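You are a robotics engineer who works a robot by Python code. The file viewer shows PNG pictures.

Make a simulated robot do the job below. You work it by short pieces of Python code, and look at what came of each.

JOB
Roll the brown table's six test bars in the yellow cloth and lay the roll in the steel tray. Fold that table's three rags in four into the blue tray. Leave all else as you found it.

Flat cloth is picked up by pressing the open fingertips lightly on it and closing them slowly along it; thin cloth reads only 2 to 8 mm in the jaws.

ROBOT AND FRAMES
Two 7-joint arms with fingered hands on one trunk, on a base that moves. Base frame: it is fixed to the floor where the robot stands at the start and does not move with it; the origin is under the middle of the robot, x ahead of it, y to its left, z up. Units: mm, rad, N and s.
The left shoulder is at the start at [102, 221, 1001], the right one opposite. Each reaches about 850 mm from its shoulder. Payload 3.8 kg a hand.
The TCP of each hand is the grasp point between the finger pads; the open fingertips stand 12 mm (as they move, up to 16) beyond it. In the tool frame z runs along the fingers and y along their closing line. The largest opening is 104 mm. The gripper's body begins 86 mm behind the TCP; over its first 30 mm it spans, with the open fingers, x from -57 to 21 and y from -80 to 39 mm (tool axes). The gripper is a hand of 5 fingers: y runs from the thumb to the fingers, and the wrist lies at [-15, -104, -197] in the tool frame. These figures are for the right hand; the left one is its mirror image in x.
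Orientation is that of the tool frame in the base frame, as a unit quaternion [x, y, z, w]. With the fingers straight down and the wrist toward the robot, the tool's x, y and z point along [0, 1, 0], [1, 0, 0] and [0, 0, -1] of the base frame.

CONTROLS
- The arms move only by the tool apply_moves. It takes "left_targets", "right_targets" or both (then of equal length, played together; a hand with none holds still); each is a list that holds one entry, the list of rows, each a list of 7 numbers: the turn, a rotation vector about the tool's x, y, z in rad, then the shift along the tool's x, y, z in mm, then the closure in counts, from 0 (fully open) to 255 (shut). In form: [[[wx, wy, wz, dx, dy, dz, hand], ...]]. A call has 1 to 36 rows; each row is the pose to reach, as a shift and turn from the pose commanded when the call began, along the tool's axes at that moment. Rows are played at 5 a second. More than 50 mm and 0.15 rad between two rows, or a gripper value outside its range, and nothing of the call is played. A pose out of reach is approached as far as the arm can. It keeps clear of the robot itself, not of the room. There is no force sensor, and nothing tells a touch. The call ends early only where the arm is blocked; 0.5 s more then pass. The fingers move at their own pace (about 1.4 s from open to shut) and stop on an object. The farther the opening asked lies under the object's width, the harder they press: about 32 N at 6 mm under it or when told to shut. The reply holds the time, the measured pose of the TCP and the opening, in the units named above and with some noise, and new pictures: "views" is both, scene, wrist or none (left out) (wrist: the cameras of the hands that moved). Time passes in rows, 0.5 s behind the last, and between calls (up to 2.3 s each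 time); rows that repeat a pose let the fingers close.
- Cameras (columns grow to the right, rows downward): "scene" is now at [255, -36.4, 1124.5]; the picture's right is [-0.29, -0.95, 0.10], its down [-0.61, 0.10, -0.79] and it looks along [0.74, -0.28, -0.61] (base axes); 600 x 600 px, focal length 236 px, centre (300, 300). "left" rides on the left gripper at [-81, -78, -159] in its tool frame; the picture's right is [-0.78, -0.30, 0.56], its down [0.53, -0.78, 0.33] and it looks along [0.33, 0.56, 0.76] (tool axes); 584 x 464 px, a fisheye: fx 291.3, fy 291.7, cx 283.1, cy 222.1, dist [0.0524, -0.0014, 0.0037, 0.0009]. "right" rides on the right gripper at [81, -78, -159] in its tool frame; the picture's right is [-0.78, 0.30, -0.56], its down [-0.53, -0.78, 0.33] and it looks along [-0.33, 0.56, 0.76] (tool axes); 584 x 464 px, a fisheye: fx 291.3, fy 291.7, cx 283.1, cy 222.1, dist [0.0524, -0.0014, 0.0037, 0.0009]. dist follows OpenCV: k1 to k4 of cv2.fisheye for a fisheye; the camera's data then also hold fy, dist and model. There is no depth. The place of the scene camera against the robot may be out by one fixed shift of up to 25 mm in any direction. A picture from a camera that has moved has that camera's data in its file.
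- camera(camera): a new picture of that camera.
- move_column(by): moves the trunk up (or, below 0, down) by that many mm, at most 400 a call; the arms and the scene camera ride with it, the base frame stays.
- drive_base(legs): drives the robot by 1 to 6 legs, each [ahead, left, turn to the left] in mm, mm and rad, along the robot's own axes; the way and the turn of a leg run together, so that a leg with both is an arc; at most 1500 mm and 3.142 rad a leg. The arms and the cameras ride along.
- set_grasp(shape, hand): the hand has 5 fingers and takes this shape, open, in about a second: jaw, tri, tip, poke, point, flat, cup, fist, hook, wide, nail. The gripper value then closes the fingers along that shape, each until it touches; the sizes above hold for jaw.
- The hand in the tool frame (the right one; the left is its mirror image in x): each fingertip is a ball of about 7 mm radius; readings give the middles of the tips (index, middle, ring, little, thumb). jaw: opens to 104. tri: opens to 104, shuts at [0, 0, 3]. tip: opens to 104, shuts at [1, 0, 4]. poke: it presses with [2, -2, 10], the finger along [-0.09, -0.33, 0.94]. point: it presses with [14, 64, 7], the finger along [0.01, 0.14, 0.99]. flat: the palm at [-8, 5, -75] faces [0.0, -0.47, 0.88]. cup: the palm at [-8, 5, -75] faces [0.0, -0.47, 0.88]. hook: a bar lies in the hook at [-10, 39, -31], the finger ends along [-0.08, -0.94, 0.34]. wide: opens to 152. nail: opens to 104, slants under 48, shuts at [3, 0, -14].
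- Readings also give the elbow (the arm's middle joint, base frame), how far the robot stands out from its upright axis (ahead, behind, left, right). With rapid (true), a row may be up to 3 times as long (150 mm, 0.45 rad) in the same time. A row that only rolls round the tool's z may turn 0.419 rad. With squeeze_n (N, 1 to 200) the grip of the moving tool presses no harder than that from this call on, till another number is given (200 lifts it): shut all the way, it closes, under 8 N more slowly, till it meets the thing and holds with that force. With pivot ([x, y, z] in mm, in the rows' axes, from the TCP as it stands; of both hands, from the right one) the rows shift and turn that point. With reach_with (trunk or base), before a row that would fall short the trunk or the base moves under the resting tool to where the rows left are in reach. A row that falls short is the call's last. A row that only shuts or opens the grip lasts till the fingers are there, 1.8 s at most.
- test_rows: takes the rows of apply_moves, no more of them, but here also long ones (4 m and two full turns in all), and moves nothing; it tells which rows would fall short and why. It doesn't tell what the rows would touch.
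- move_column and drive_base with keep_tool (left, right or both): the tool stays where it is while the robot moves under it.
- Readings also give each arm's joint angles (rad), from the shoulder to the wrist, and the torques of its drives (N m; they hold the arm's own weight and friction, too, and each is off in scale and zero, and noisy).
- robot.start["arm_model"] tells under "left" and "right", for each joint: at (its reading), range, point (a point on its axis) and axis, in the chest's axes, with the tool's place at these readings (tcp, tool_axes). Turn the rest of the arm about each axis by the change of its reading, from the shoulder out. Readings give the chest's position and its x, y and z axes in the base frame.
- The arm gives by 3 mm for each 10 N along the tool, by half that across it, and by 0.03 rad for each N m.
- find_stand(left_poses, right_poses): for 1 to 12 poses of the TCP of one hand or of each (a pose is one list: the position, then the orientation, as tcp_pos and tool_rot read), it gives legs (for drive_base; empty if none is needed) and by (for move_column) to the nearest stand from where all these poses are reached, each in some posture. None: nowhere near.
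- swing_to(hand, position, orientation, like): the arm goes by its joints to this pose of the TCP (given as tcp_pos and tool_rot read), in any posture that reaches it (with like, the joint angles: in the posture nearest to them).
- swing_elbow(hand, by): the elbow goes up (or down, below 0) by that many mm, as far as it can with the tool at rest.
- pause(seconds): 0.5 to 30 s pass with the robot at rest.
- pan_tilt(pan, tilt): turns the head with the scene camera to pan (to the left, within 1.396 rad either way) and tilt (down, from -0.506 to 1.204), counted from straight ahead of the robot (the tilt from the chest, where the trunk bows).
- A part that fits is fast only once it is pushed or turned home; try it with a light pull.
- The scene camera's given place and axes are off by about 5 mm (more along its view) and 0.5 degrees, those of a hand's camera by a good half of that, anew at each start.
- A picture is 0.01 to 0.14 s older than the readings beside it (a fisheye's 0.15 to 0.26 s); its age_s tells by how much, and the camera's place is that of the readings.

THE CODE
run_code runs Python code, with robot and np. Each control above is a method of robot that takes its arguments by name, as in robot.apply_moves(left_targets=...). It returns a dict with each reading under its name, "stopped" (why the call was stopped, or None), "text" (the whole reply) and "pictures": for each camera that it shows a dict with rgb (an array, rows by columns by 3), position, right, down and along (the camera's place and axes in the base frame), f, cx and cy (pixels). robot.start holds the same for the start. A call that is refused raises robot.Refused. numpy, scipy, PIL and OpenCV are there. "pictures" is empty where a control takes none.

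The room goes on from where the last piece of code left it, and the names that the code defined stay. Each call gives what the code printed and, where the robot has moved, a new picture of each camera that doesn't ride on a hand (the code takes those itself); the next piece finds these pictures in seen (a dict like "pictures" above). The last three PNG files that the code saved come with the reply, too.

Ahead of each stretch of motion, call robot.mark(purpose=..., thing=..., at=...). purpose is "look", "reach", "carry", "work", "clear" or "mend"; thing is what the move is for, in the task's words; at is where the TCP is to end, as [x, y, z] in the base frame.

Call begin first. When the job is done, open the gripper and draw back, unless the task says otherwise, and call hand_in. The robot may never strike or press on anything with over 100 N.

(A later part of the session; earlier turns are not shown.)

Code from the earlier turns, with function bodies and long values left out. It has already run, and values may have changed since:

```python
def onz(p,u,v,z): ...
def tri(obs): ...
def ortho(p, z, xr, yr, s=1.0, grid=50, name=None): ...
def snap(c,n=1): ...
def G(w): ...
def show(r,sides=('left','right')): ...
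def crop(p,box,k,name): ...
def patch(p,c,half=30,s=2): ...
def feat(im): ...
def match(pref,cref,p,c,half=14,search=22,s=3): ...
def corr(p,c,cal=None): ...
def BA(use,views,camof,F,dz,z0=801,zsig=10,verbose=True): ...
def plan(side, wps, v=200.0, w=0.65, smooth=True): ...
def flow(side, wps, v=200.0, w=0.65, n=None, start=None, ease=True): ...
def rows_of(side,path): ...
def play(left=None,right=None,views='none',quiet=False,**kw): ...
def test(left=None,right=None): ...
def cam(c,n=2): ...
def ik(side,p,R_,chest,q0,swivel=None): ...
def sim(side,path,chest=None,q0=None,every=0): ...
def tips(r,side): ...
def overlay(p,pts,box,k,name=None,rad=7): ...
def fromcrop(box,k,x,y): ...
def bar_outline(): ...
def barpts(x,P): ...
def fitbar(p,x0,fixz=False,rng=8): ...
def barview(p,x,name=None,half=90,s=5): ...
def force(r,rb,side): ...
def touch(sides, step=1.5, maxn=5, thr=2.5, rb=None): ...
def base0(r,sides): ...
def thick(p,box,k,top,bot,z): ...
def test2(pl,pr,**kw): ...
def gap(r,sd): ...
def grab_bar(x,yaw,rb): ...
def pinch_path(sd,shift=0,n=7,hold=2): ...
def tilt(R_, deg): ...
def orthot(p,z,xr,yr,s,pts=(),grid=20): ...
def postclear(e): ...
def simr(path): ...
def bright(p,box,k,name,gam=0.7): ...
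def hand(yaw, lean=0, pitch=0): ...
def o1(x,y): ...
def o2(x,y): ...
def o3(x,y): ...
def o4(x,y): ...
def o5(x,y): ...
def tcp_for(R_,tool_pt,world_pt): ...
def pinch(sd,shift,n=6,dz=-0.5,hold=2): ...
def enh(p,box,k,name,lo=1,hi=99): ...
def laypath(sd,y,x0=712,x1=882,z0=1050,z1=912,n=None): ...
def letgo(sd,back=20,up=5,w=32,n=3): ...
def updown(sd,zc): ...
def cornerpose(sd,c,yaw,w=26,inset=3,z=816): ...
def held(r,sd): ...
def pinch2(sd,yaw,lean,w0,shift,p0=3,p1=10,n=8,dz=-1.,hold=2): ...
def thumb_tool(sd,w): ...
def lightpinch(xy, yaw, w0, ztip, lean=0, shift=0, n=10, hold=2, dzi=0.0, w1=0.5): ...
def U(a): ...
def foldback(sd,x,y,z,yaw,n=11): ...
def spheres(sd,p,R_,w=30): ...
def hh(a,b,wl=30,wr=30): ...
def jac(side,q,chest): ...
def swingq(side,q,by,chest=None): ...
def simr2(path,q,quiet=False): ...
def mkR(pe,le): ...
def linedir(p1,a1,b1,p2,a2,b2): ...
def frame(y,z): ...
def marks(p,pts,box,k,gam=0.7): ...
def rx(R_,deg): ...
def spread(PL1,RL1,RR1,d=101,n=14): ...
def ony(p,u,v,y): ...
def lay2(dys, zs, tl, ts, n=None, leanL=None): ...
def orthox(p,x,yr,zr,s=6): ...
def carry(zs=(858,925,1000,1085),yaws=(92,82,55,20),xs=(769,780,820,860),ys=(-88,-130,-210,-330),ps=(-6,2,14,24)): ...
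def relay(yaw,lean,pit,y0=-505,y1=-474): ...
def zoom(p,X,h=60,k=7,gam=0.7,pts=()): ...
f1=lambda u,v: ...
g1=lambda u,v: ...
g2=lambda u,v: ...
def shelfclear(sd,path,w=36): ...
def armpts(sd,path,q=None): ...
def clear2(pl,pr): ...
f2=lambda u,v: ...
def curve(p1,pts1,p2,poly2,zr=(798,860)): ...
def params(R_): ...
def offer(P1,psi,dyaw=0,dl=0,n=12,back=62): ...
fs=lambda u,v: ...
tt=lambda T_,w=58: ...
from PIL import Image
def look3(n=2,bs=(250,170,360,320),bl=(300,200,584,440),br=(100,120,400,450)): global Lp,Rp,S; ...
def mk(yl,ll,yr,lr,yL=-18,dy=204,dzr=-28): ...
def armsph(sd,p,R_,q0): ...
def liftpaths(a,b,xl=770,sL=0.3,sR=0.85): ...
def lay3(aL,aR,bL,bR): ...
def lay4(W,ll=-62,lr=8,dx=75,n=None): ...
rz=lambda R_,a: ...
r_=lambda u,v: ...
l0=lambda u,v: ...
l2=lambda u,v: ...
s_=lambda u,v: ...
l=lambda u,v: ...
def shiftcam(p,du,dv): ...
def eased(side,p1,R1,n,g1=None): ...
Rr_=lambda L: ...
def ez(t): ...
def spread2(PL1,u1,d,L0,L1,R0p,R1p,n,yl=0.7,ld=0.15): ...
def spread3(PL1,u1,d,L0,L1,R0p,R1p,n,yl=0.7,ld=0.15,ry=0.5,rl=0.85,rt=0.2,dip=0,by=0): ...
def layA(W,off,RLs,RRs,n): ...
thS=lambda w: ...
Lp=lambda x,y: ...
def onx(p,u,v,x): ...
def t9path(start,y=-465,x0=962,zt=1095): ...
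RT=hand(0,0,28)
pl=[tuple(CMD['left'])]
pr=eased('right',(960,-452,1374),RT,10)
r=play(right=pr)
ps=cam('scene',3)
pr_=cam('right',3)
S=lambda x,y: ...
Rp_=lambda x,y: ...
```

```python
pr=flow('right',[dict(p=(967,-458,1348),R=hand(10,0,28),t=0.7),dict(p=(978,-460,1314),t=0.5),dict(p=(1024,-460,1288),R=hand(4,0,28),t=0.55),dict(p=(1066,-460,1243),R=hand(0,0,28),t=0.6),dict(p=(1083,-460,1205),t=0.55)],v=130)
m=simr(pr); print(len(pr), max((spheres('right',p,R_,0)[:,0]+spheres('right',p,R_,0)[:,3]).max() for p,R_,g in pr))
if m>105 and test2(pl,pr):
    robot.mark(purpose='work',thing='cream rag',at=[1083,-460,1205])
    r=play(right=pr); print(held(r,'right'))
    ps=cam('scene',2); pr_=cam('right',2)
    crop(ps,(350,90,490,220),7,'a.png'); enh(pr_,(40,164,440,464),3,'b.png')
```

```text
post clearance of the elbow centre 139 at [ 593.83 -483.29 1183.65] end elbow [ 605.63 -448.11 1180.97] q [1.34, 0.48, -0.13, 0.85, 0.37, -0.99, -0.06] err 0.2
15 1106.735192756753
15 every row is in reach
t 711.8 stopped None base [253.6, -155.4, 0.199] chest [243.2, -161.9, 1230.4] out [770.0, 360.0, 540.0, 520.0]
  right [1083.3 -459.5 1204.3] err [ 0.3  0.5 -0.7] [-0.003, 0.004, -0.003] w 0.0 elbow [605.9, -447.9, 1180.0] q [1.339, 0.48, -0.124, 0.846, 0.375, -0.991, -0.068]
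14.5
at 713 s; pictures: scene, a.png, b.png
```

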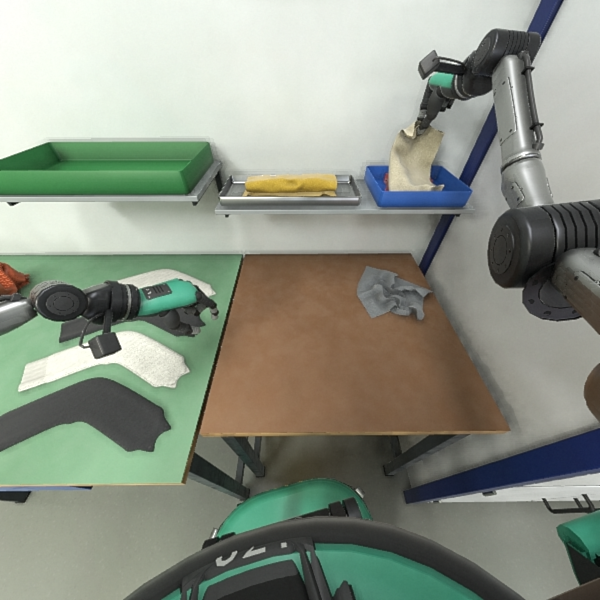

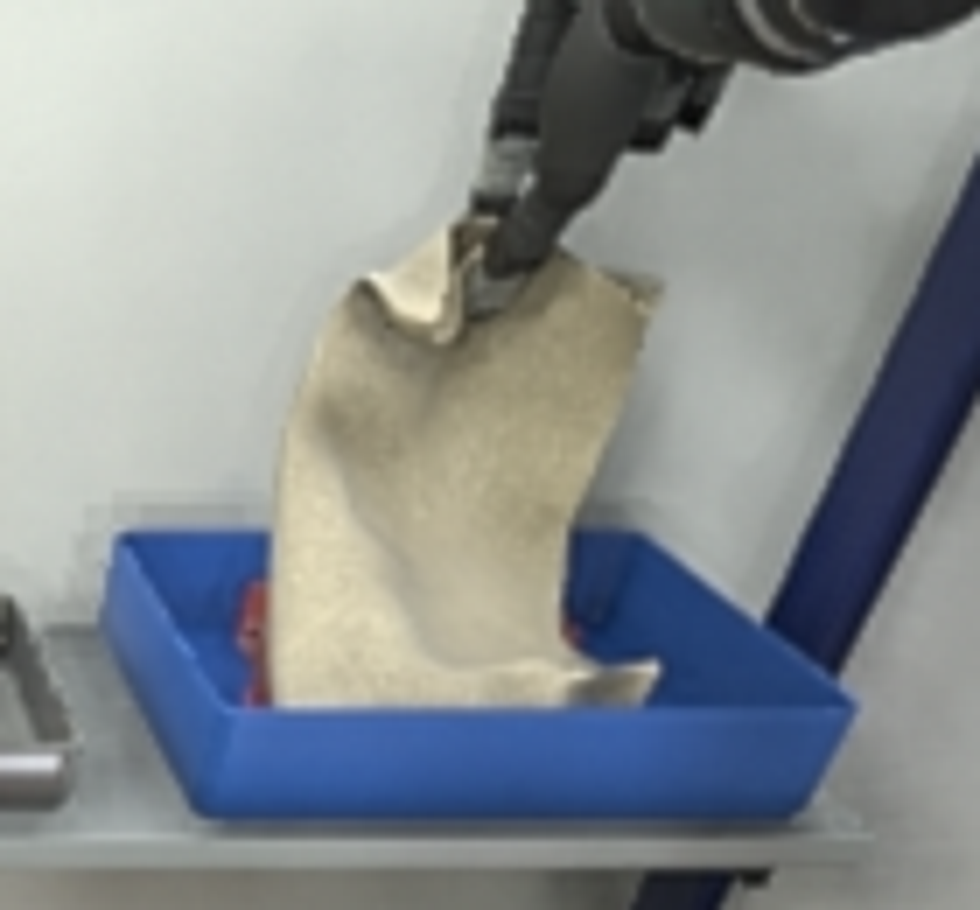

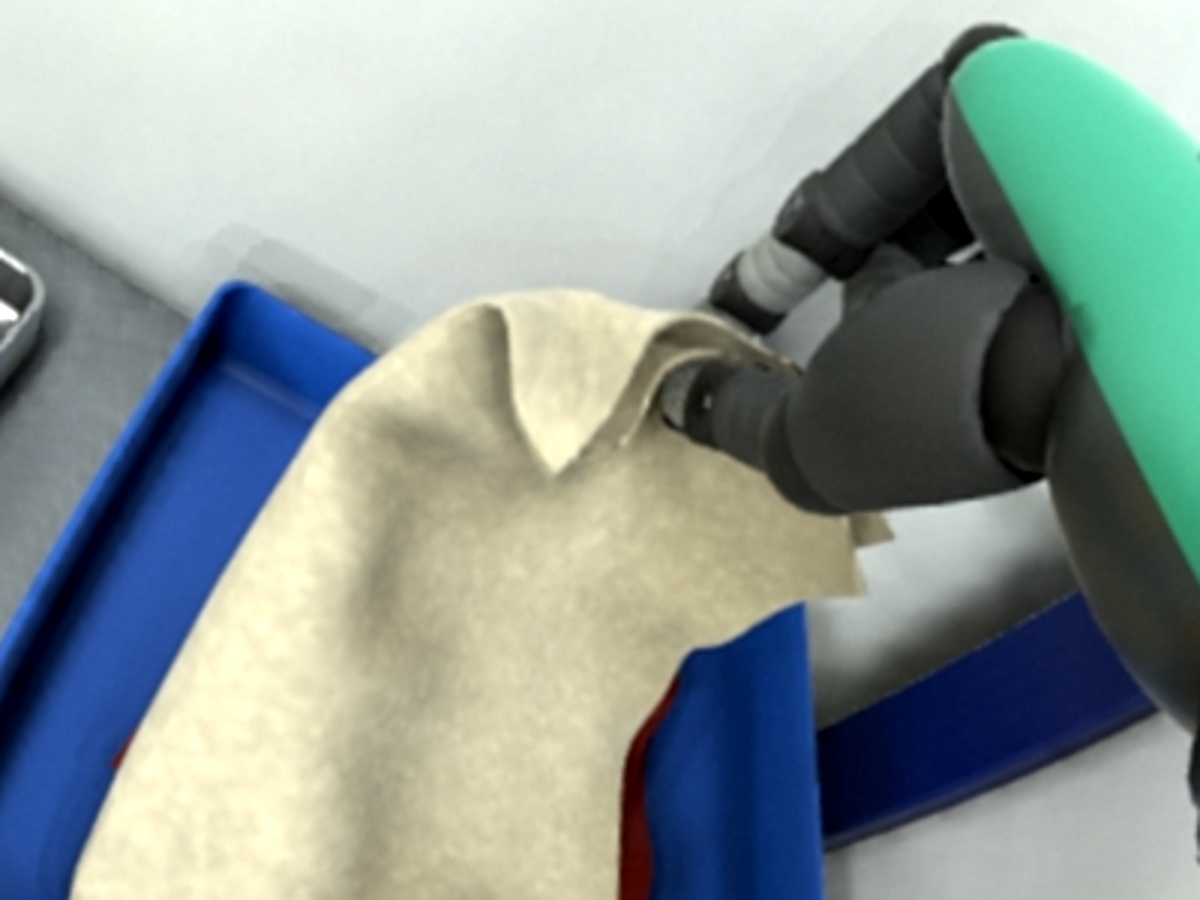

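```python
ps=cam('scene',4); pr_=cam('right',3)
enh(ps,(375,150,460,205),12,'a.png'); enh(pr_,(0,264,400,464),3,'b.png')
S=lambda x,y:(350+x/7-.43,90+y/7-.43); Rp_=lambda x,y:(40+x/3-.33,164+y/3-.33)
for z in (1095,1105,1115): print(z,onz(ps,*S(657,662),z).round(0),onz(ps,*S(570,680),z).round(0))
L=curve(pr_,[Rp_(*q) for q in ((72,895),(135,740),(210,600),(290,460),(350,385),(420,335),(490,300))],ps,[S(*q) for q in ((275,705),(270,560),(285,440),(320,340),(362,280))],zr=(1075,1220)); print(L.round(0))
Rg_=curve(pr_,[Rp_(*q) for q in ((620,895),(628,750),(690,655),(790,605),(862,595))],ps,[S(*q) for q in ((600,665),(560,635),(570,520),(620,400),(650,310))],zr=(1075,1220)); print(Rg_.round(0))
print('top left corner',tri([(ps,*S(443,343)),(pr_,*Rp_(553,473))]))
```

```text
1095 [1020. -544. 1095.] [1003. -505. 1095.]
1105 [ 993. -528. 1105.] [ 976. -490. 1105.]
1115 [ 966. -512. 1115.] [ 950. -476. 1115.]
[[ 960. -390. 1101.]
 [ 994. -390. 1106.]
 [1023. -392. 1124.]
 [1010. -388. 1206.]
 [1038. -393. 1192.]
 [1061. -402. 1188.]
 [1074. -411. 1193.]]
[[ 979. -471. 1166.]
 [1039. -514. 1098.]
 [1061. -515. 1124.]
 [1056. -513. 1168.]
 [1039. -503. 1200.]]
top left corner (array([1042.99, -435.96, 1190.34]), [2.1, 2.1])
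at 717 s; pictures: a.png, b.png
```

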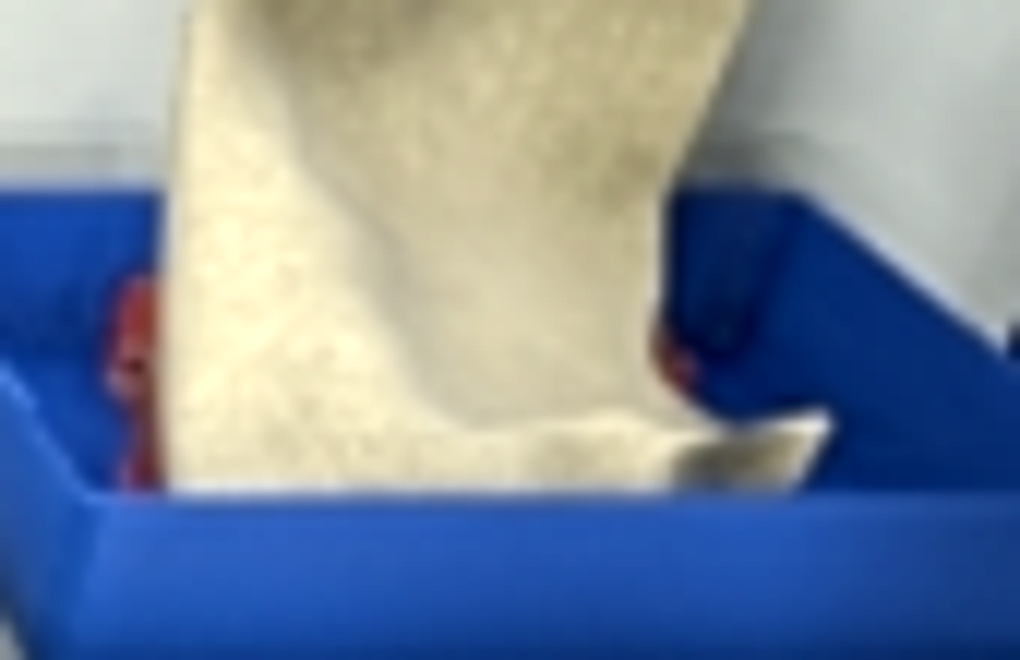

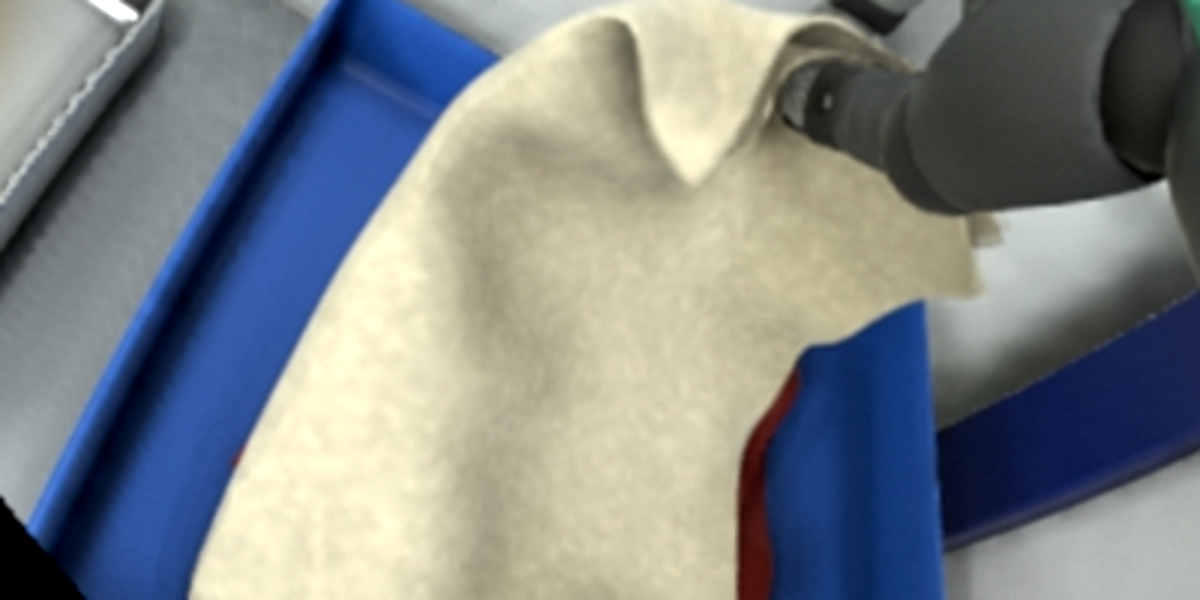

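```python
pr=flow('right',[dict(p=(1066,-459,1180),R=hand(0,0,24),t=0.5),dict(p=(1034,-458,1160),R=hand(0,0,16),t=0.6)],v=90)
m=simr(pr)
if m>105 and test2(pl,pr):
    robot.mark(purpose='work',thing='cream rag',at=[1034,-458,1160])
    r=play(right=pr); print(held(r,'right'))
    ps=cam('scene',2); pr_=cam('right',2)
    crop(ps,(360,110,480,215),8,'a.png'); enh(pr_,(40,164,440,464),3,'b.png')
```

```text
post clearance of the elbow centre 162 at [ 595.88 -459.75 1153.58] end elbow [ 595.88 -459.75 1153.58] q [1.23, 0.52, -0.12, 1.02, 0.39, -1.26, -0.01] err 0.0
6 every row is in reach
t 721.4 stopped None base [253.6, -155.4, 0.199] chest [243.2, -161.9, 1230.4] out [730.0, 360.0, 540.0, 520.0]
  right [1034.3 -457.9 1159.5] err [ 0.3  0.1 -0.5] [-0.002, 0.003, 0.002] w 0.0 elbow [595.8, -460.1, 1152.9] q [1.223, 0.518, -0.115, 1.026, 0.389, -1.262, -0.003]
14.5
at 723 s; pictures: scene, a.png, b.png
```

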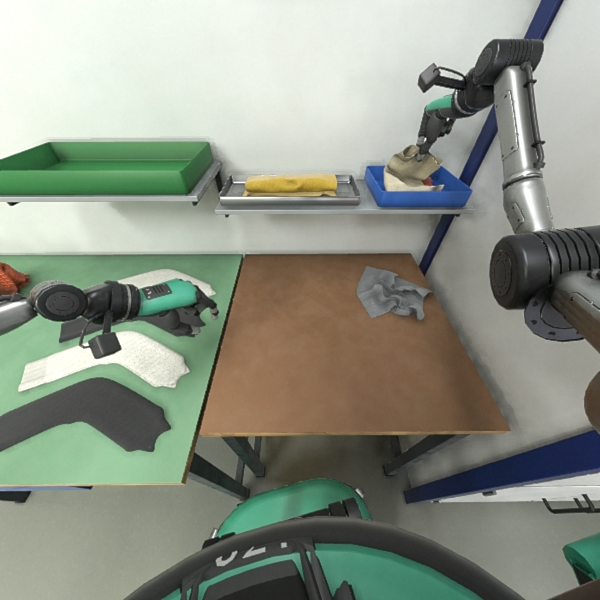

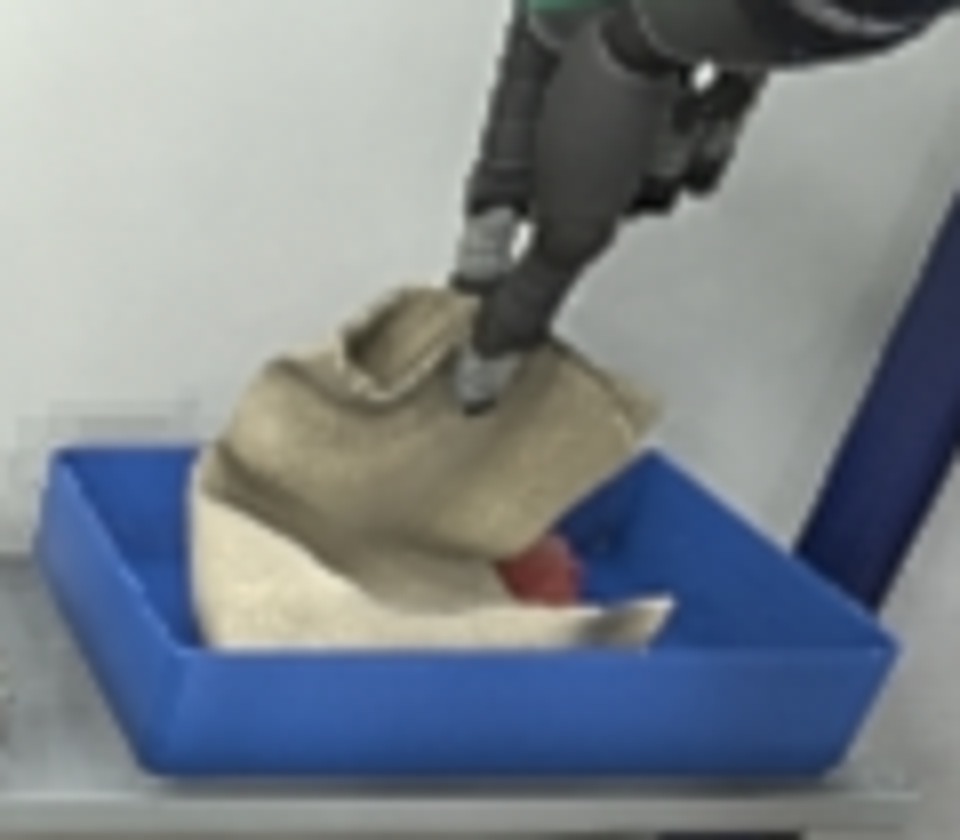

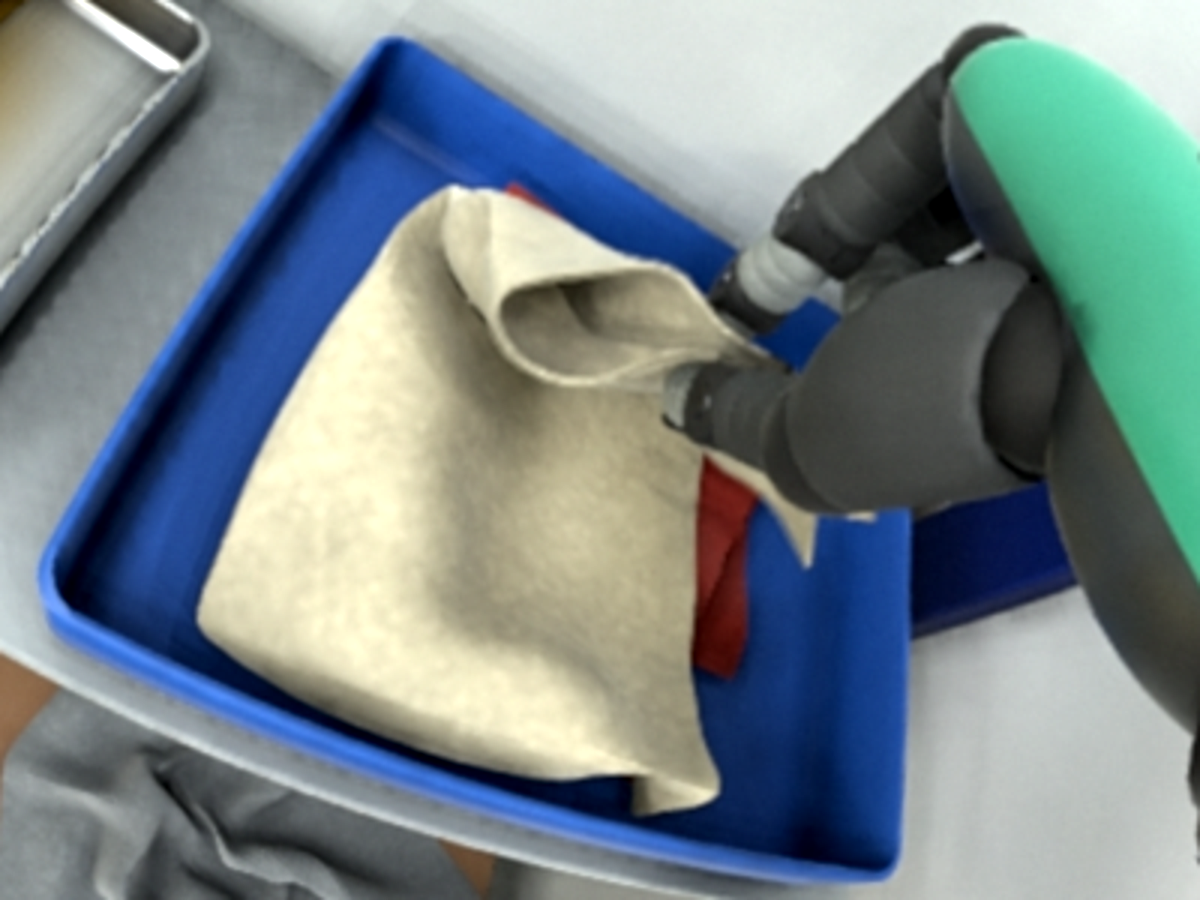

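```python
ps=cam('scene',4); pr_=cam('right',4)
S=lambda x,y:(360+x/8-.44,110+y/8-.44); Rp_=lambda x,y:(40+x/3-.33,164+y/3-.33)
for b in ((718,790),(635,815),(635,777),(700,760)): print(b,tri([(ps,*S(672,598)),(pr_,*Rp_(*b))]))
print(curve(pr_,[Rp_(*q) for q in ((200,620),(245,490),(310,355),(385,245),(445,188))],ps,[S(*q) for q in ((205,645),(190,560),(192,480),(215,440),(265,365))],zr=(1075,1180)).round(0))
print(curve(pr_,[Rp_(*q) for q in ((430,480),(440,600),(500,640),(590,680),(630,760))],ps,[S(*q) for q in ((200,495),(290,545),(380,605),(480,608),(600,603),(672,598))],zr=(1075,1180)).round(0))
Image.fromarray(marks(pr_,[],(90,330,300,450),5,0.55)).save('b.png'); ortho(pr_,1095,(920,1140),(-600,-340),4,20,'a.png')
```

```text
(718, 790) (array([ 953.27, -504.71, 1119.17]), [0.2, 0.2])
(635, 815) (array([ 941.  , -490.42, 1121.43]), [7.0, 7.0])
(635, 777) (array([ 949.17, -493.08, 1117.92]), [9.0, 9.0])
(700, 760) (array([ 959.19, -504.92, 1115.69]), [3.6, 3.6])
[[ 952. -389. 1101.]
 [ 984. -387. 1092.]
 [1018. -385. 1102.]
 [1046. -388. 1117.]
 [1074. -395. 1114.]]
[[1001. -422. 1110.]
 [ 976. -433. 1108.]
 [ 973. -448. 1109.]
 [ 972. -472. 1110.]
 [ 955. -482. 1117.]]
at 727 s; pictures: b.png, a.png
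```

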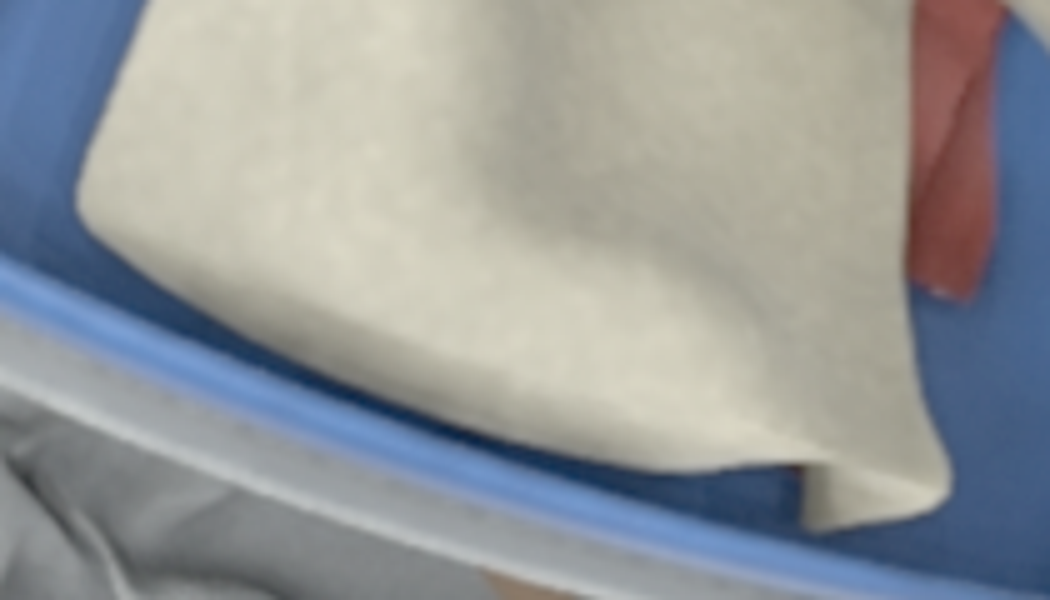

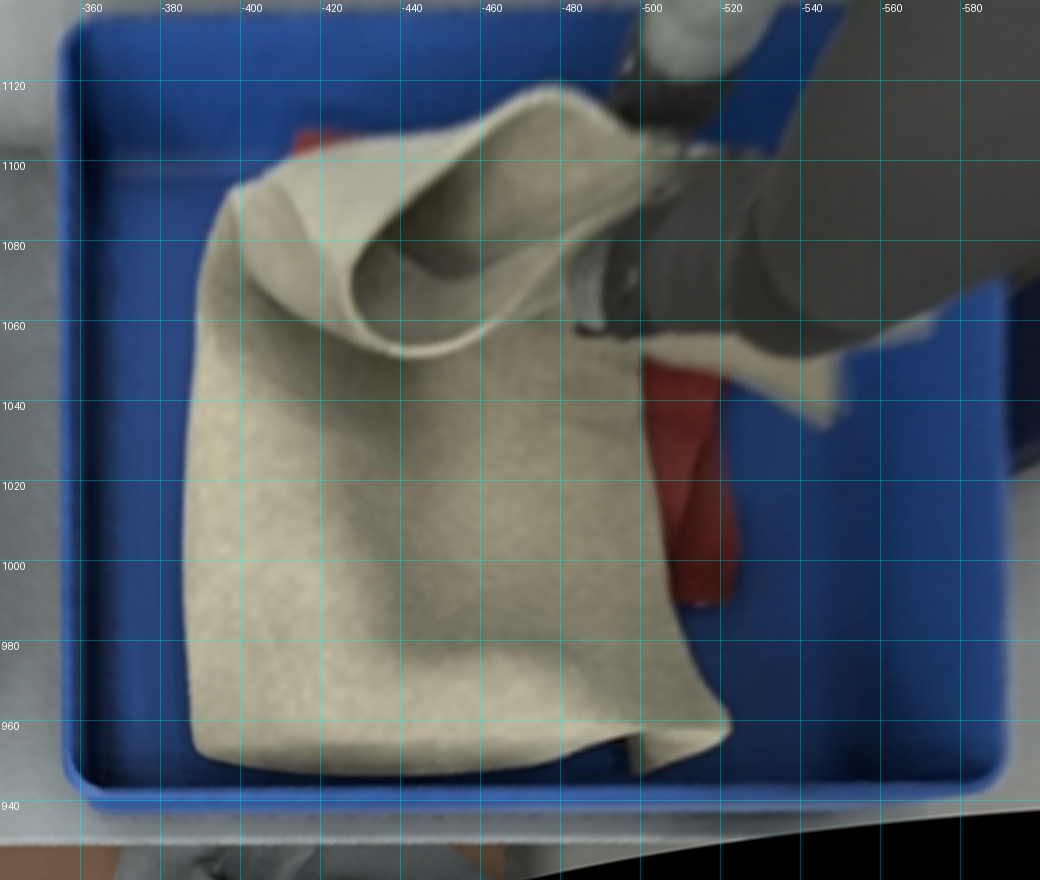

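```python
pr=flow('right',[dict(p=(1070,-458,1205),R=hand(0,0,26),t=0.6),dict(p=(1086,-458,1265),R=hand(0,0,34),t=0.6),dict(p=(1088,-458,1298),t=0.6)],v=120)
m=simr(pr); print(max((spheres('right',p,R_,0)[:,0]+spheres('right',p,R_,0)[:,3]).max() for p,R_,g in pr))
if m>105 and test2(pl,pr):
    robot.mark(purpose='mend',thing='cream rag',at=[1088,-458,1298])
    r=play(right=pr); print(held(r,'right'))
    ps=cam('scene',3); pr_=cam('right',2)
    crop(ps,(350,60,490,220),7,'a.png'); enh(pr_,(40,164,440,464),3,'b.png')
```

```text
post clearance of the elbow centre 166 at [ 599.23 -455.85 1161.64] end elbow [ 611.73 -439.09 1231.82] q [1.54, 0.46, -0.15, 0.74, 0.35, -0.97, -0.09] err 0.2
1109.2391635201757
9 every row is in reach
t 731.7 stopped None base [253.6, -155.4, 0.199] chest [243.3, -161.8, 1230.4] out [770.0, 360.0, 540.0, 520.0]
  right [1088.2 -458.3 1298.5] err [ 0.2 -0.3  0.5] [0.0, -0.002, 0.002] w 0.0 elbow [612.0, -438.9, 1231.9] q [1.539, 0.454, -0.147, 0.738, 0.339, -0.972, -0.091]
16.1
at 733 s; pictures: scene, a.png, b.png
```

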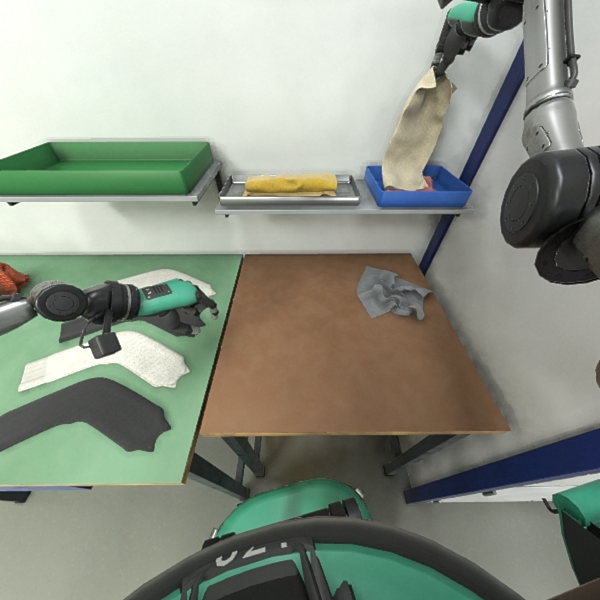

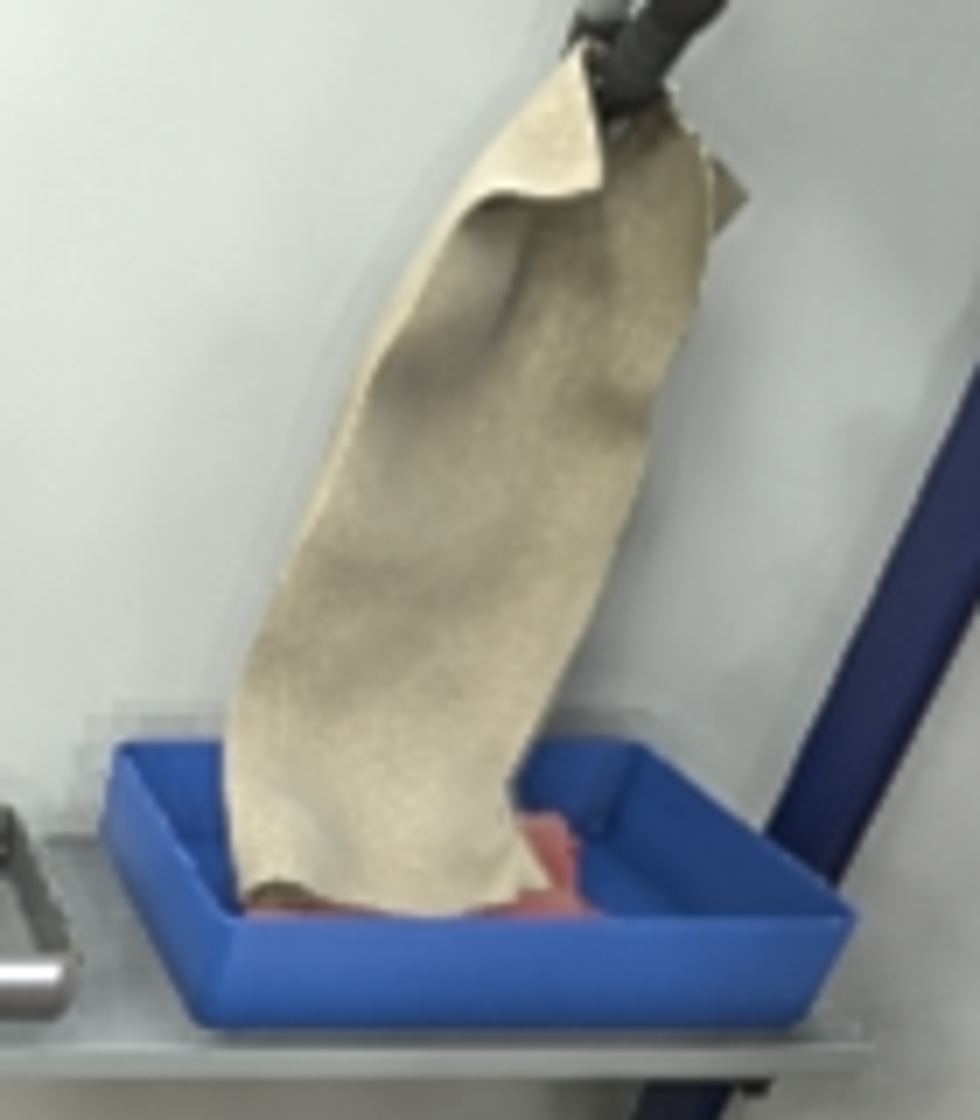

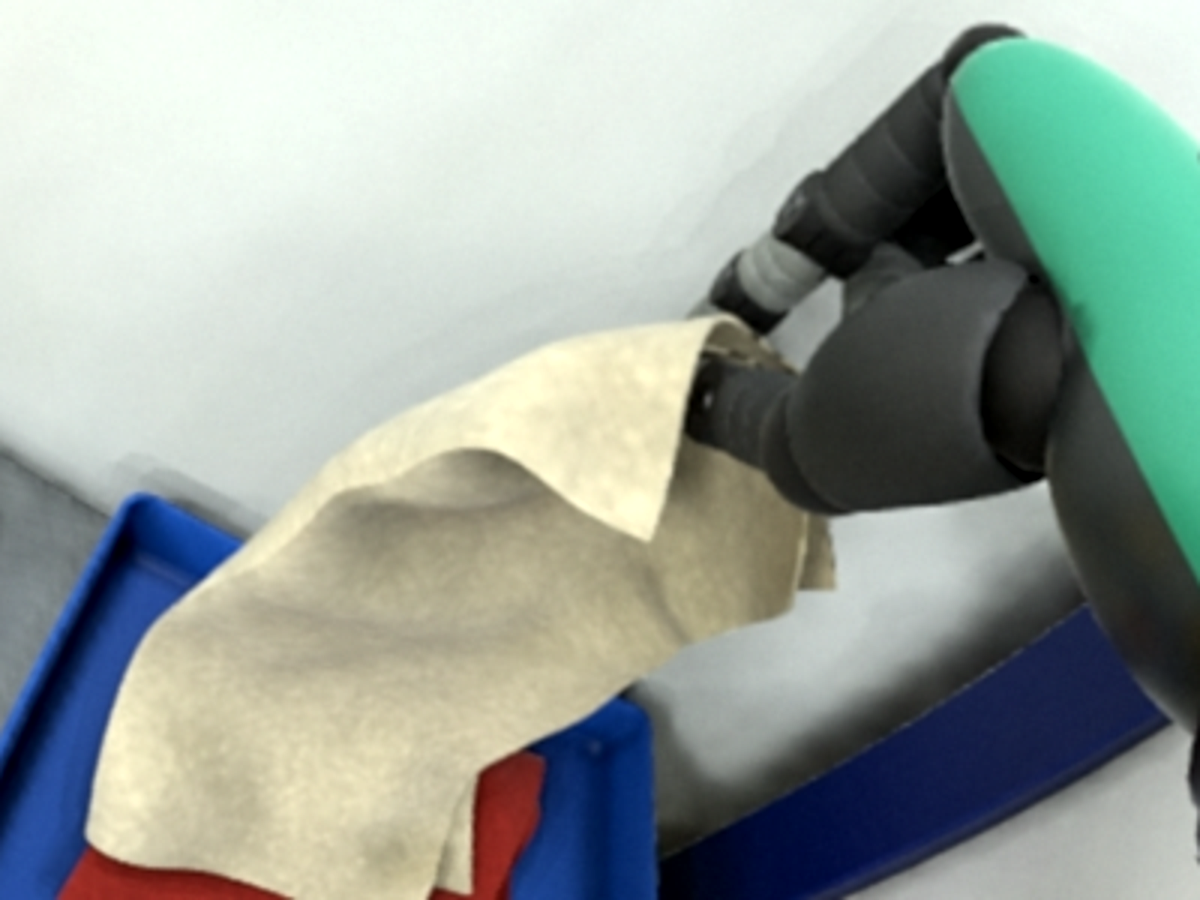

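```python
S=lambda x,y:(350+x/7-.43,60+y/7-.43); Rp_=lambda x,y:(40+x/3-.33,164+y/3-.33)
print('left corner',tri([(ps,*S(245,900)),(pr_,*Rp_(88,838))]),'right corner',tri([(ps,*S(550,885)),(pr_,*Rp_(472,893))]))
print(curve(pr_,[Rp_(*q) for q in ((88,838),(130,862),(220,875),(285,897))],ps,[S(*q) for q in ((245,900),(280,880),(330,900),(430,916),(520,898))],zr=(1075,1130)).round(0))
print(onz(ps,*S(430,916),1086).round(0),onz(ps,*S(430,916),1092).round(0))
print(curve(pr_,[Rp_(*q) for q in ((440,870),(478,775),(560,725),(680,650),(790,610))],ps,[S(*q) for q in ((520,890),(510,790),(590,620),(650,430),(705,270))],zr=(1075,1300)).round(0))
```

```text
left corner (array([1013.17, -391.15, 1087.23]), [1.1, 1.1]) right corner (array([1038.58, -517.15, 1083.28]), [0.9, 0.9])
[[1012. -392. 1089.]
 [1009. -405. 1094.]
 [1018. -433. 1084.]
 [1019. -455. 1080.]]
[1002. -456. 1086.] [ 987. -449. 1092.]
[[1042. -503. 1088.]
 [1074. -505. 1106.]
 [1082. -515. 1144.]
 [1074. -510. 1216.]
 [1059. -507. 1263.]]
at 733 s; pictures: none, as the robot has not moved
```

```python
pr=flow('right',[dict(p=(1066,-455,1268),R=hand(0,0,26),t=0.6),dict(p=(1056,-453,1225),R=hand(0,0,18),t=0.7)],v=100)
m=simr(pr)
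if m>105 and test2(pl,pr):
    robot.mark(purpose='work',thing='cream rag',at=[1056,-453,1225])
    r=play(right=pr); print(held(r,'right'))
    ps=cam('scene',3); pr_=cam('right',2)
    crop(ps,(360,100,480,215),8,'a.png'); enh(pr_,(40,164,440,464),3,'b.png'); ortho(pr_,1088,(920,1140),(-600,-340),4,20,'c.png')
```

```text
post clearance of the elbow centre 180 at [ 610.85 -442.42 1218.43] end elbow [ 611.29 -440.38 1216.67] q [1.48, 0.46, -0.16, 0.77, 0.34, -1.22, -0.06] err 0.0
7 every row is in reach
t 737.8 stopped None base [253.6, -155.4, 0.199] chest [243.3, -161.9, 1230.4] out [750.0, 360.0, 540.0, 510.0]
  right [1055.9 -452.8 1224.7] err [-0.1  0.2 -0.3] [-0.004, -0.0, 0.001] w 0.0 elbow [611.1, -440.9, 1214.0] q [1.473, 0.463, -0.161, 0.78, 0.339, -1.222, -0.056]
16.1
at 739 s; pictures: scene, a.png, b.png, c.png
```

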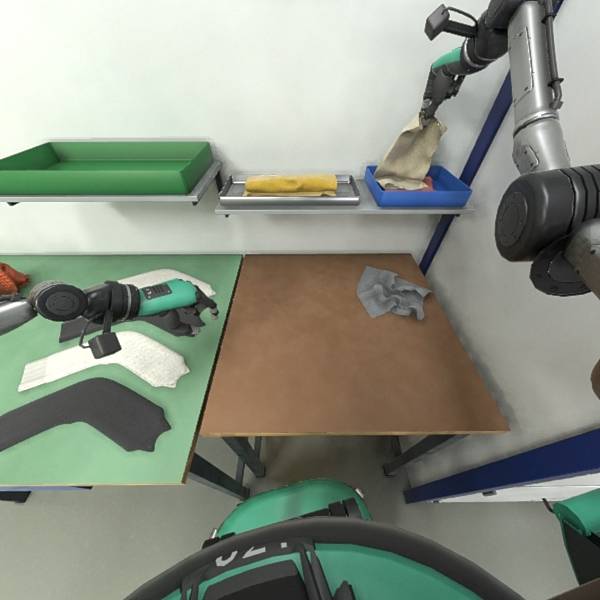

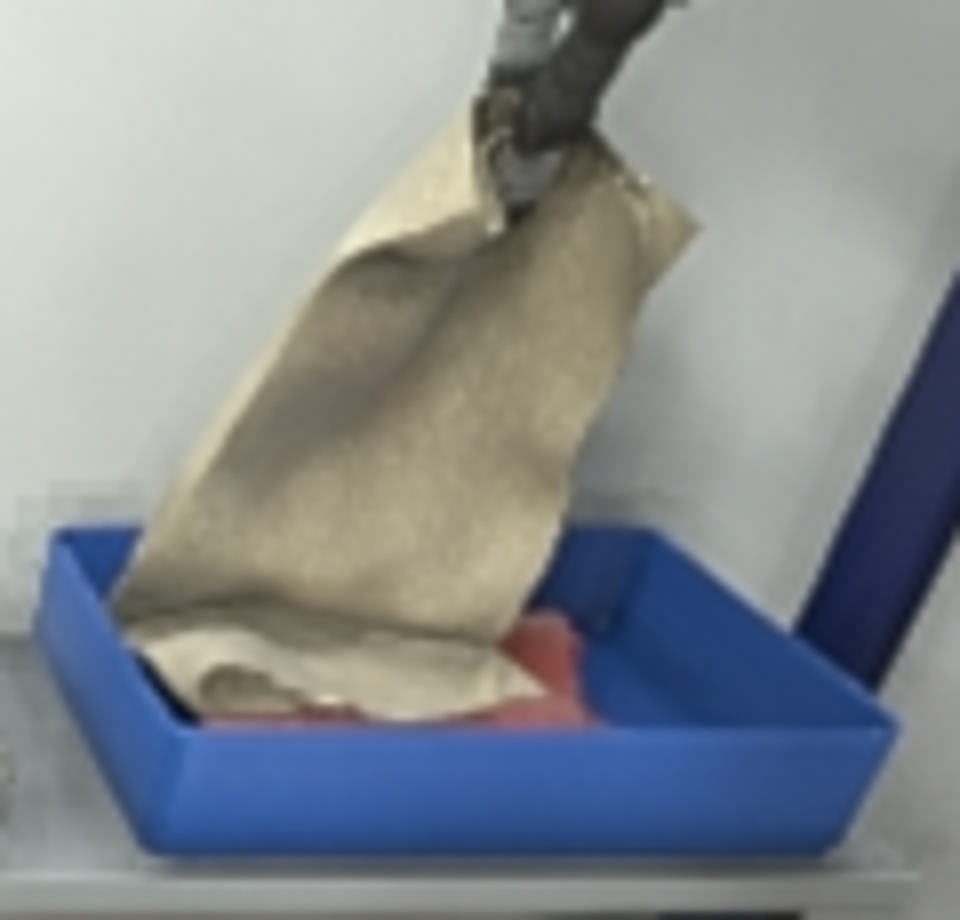

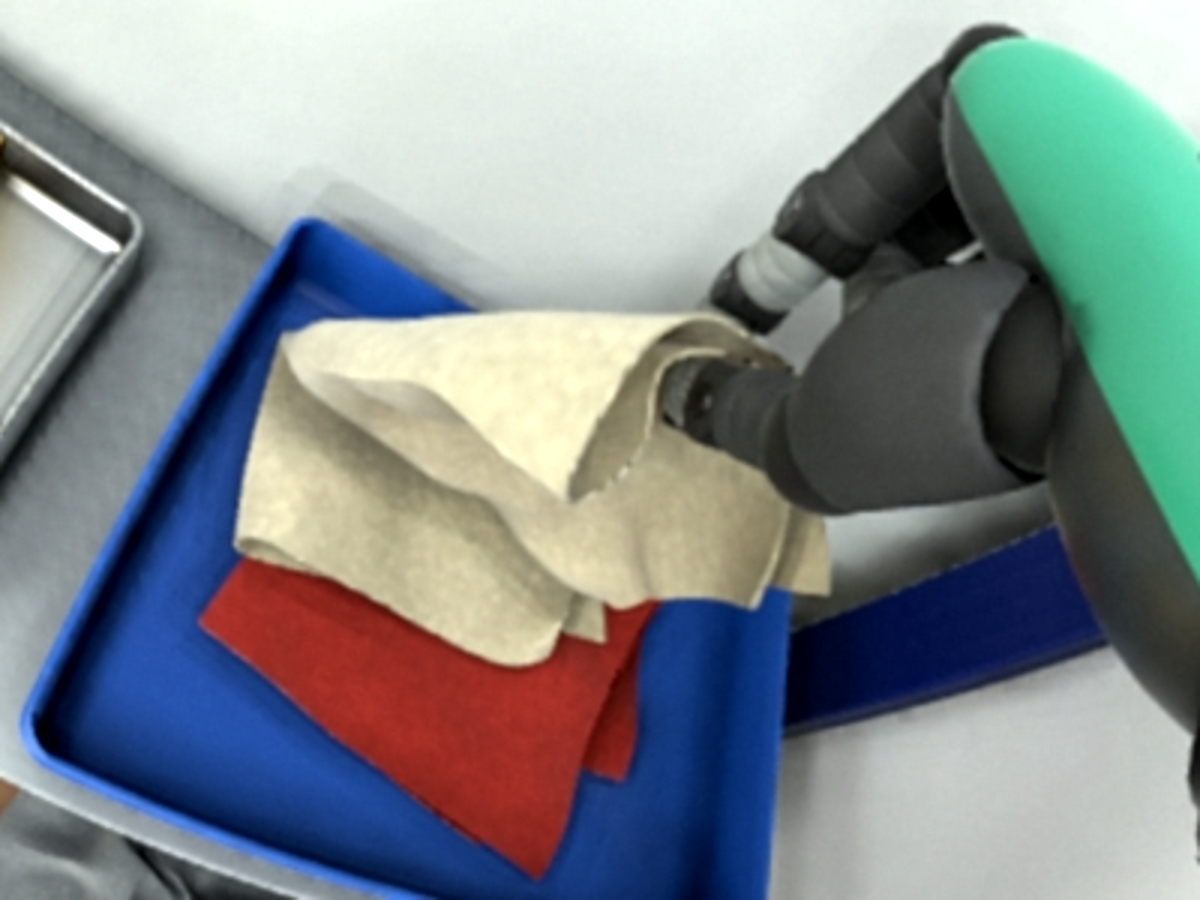

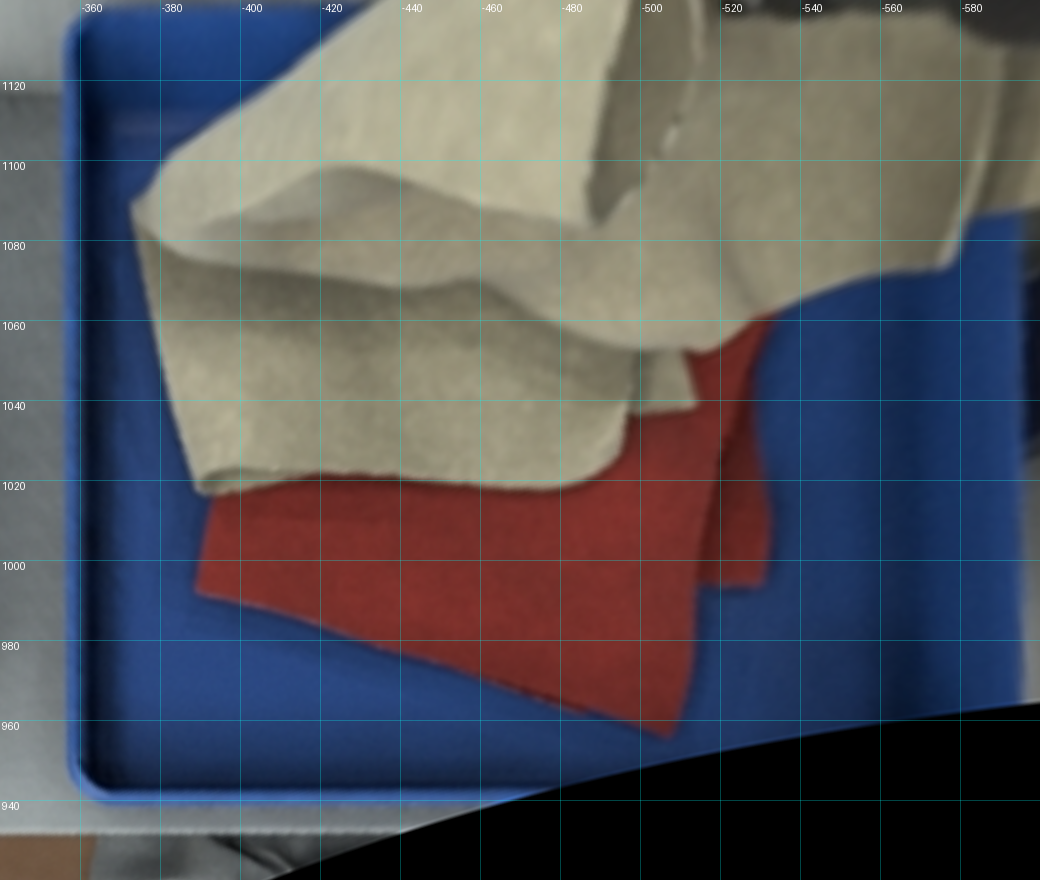

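```python
pr=flow('right',[dict(p=(1052,-455,1290),R=hand(2,0,22),t=0.55),dict(p=(1030,-457,1342),t=0.6),dict(p=(985,-459,1350),R=hand(6,0,22),t=0.7),dict(p=(964,-460,1348),t=0.8)],v=120)
m=simr(pr)
if m>105 and test2(pl,pr):
    robot.mark(purpose='mend',thing='cream rag',at=[964,-460,1348])
    r=play(right=pr); print(held(r,'right'))
```

```text
post clearance of the elbow centre 155 at [ 603.57 -467.22 1225.65] end elbow [ 603.57 -467.22 1225.65] q [1.51, 0.55, -0.08, 1.16, 0.45, -1.58, -0.1] err 0.0
14 every row is in reach
t 745.0 stopped None base [253.6, -155.4, 0.199] chest [243.3, -162.0, 1230.4] out [650.0, 360.0, 540.0, 500.0]
  right [ 964.4 -460.3 1348.1] err [ 0.4 -0.3  0.1] [0.001, 0.002, -0.002] w 0.0 elbow [604.0, -466.1, 1226.0] q [1.51, 0.545, -0.072, 1.154, 0.445, -1.58, -0.105]
16.1
at 745 s; pictures: scene
```

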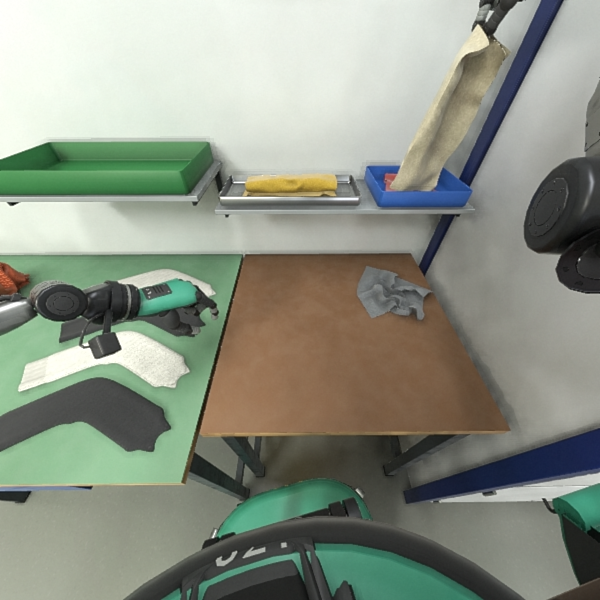

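```python
ps=cam('scene',3); pr_=cam('right',3)
crop(ps,(350,10,520,220),5,'a.png'); enh(pr_,(0,164,400,464),3,'b.png')
```

```text
at 746 s; pictures: a.png, b.png
```

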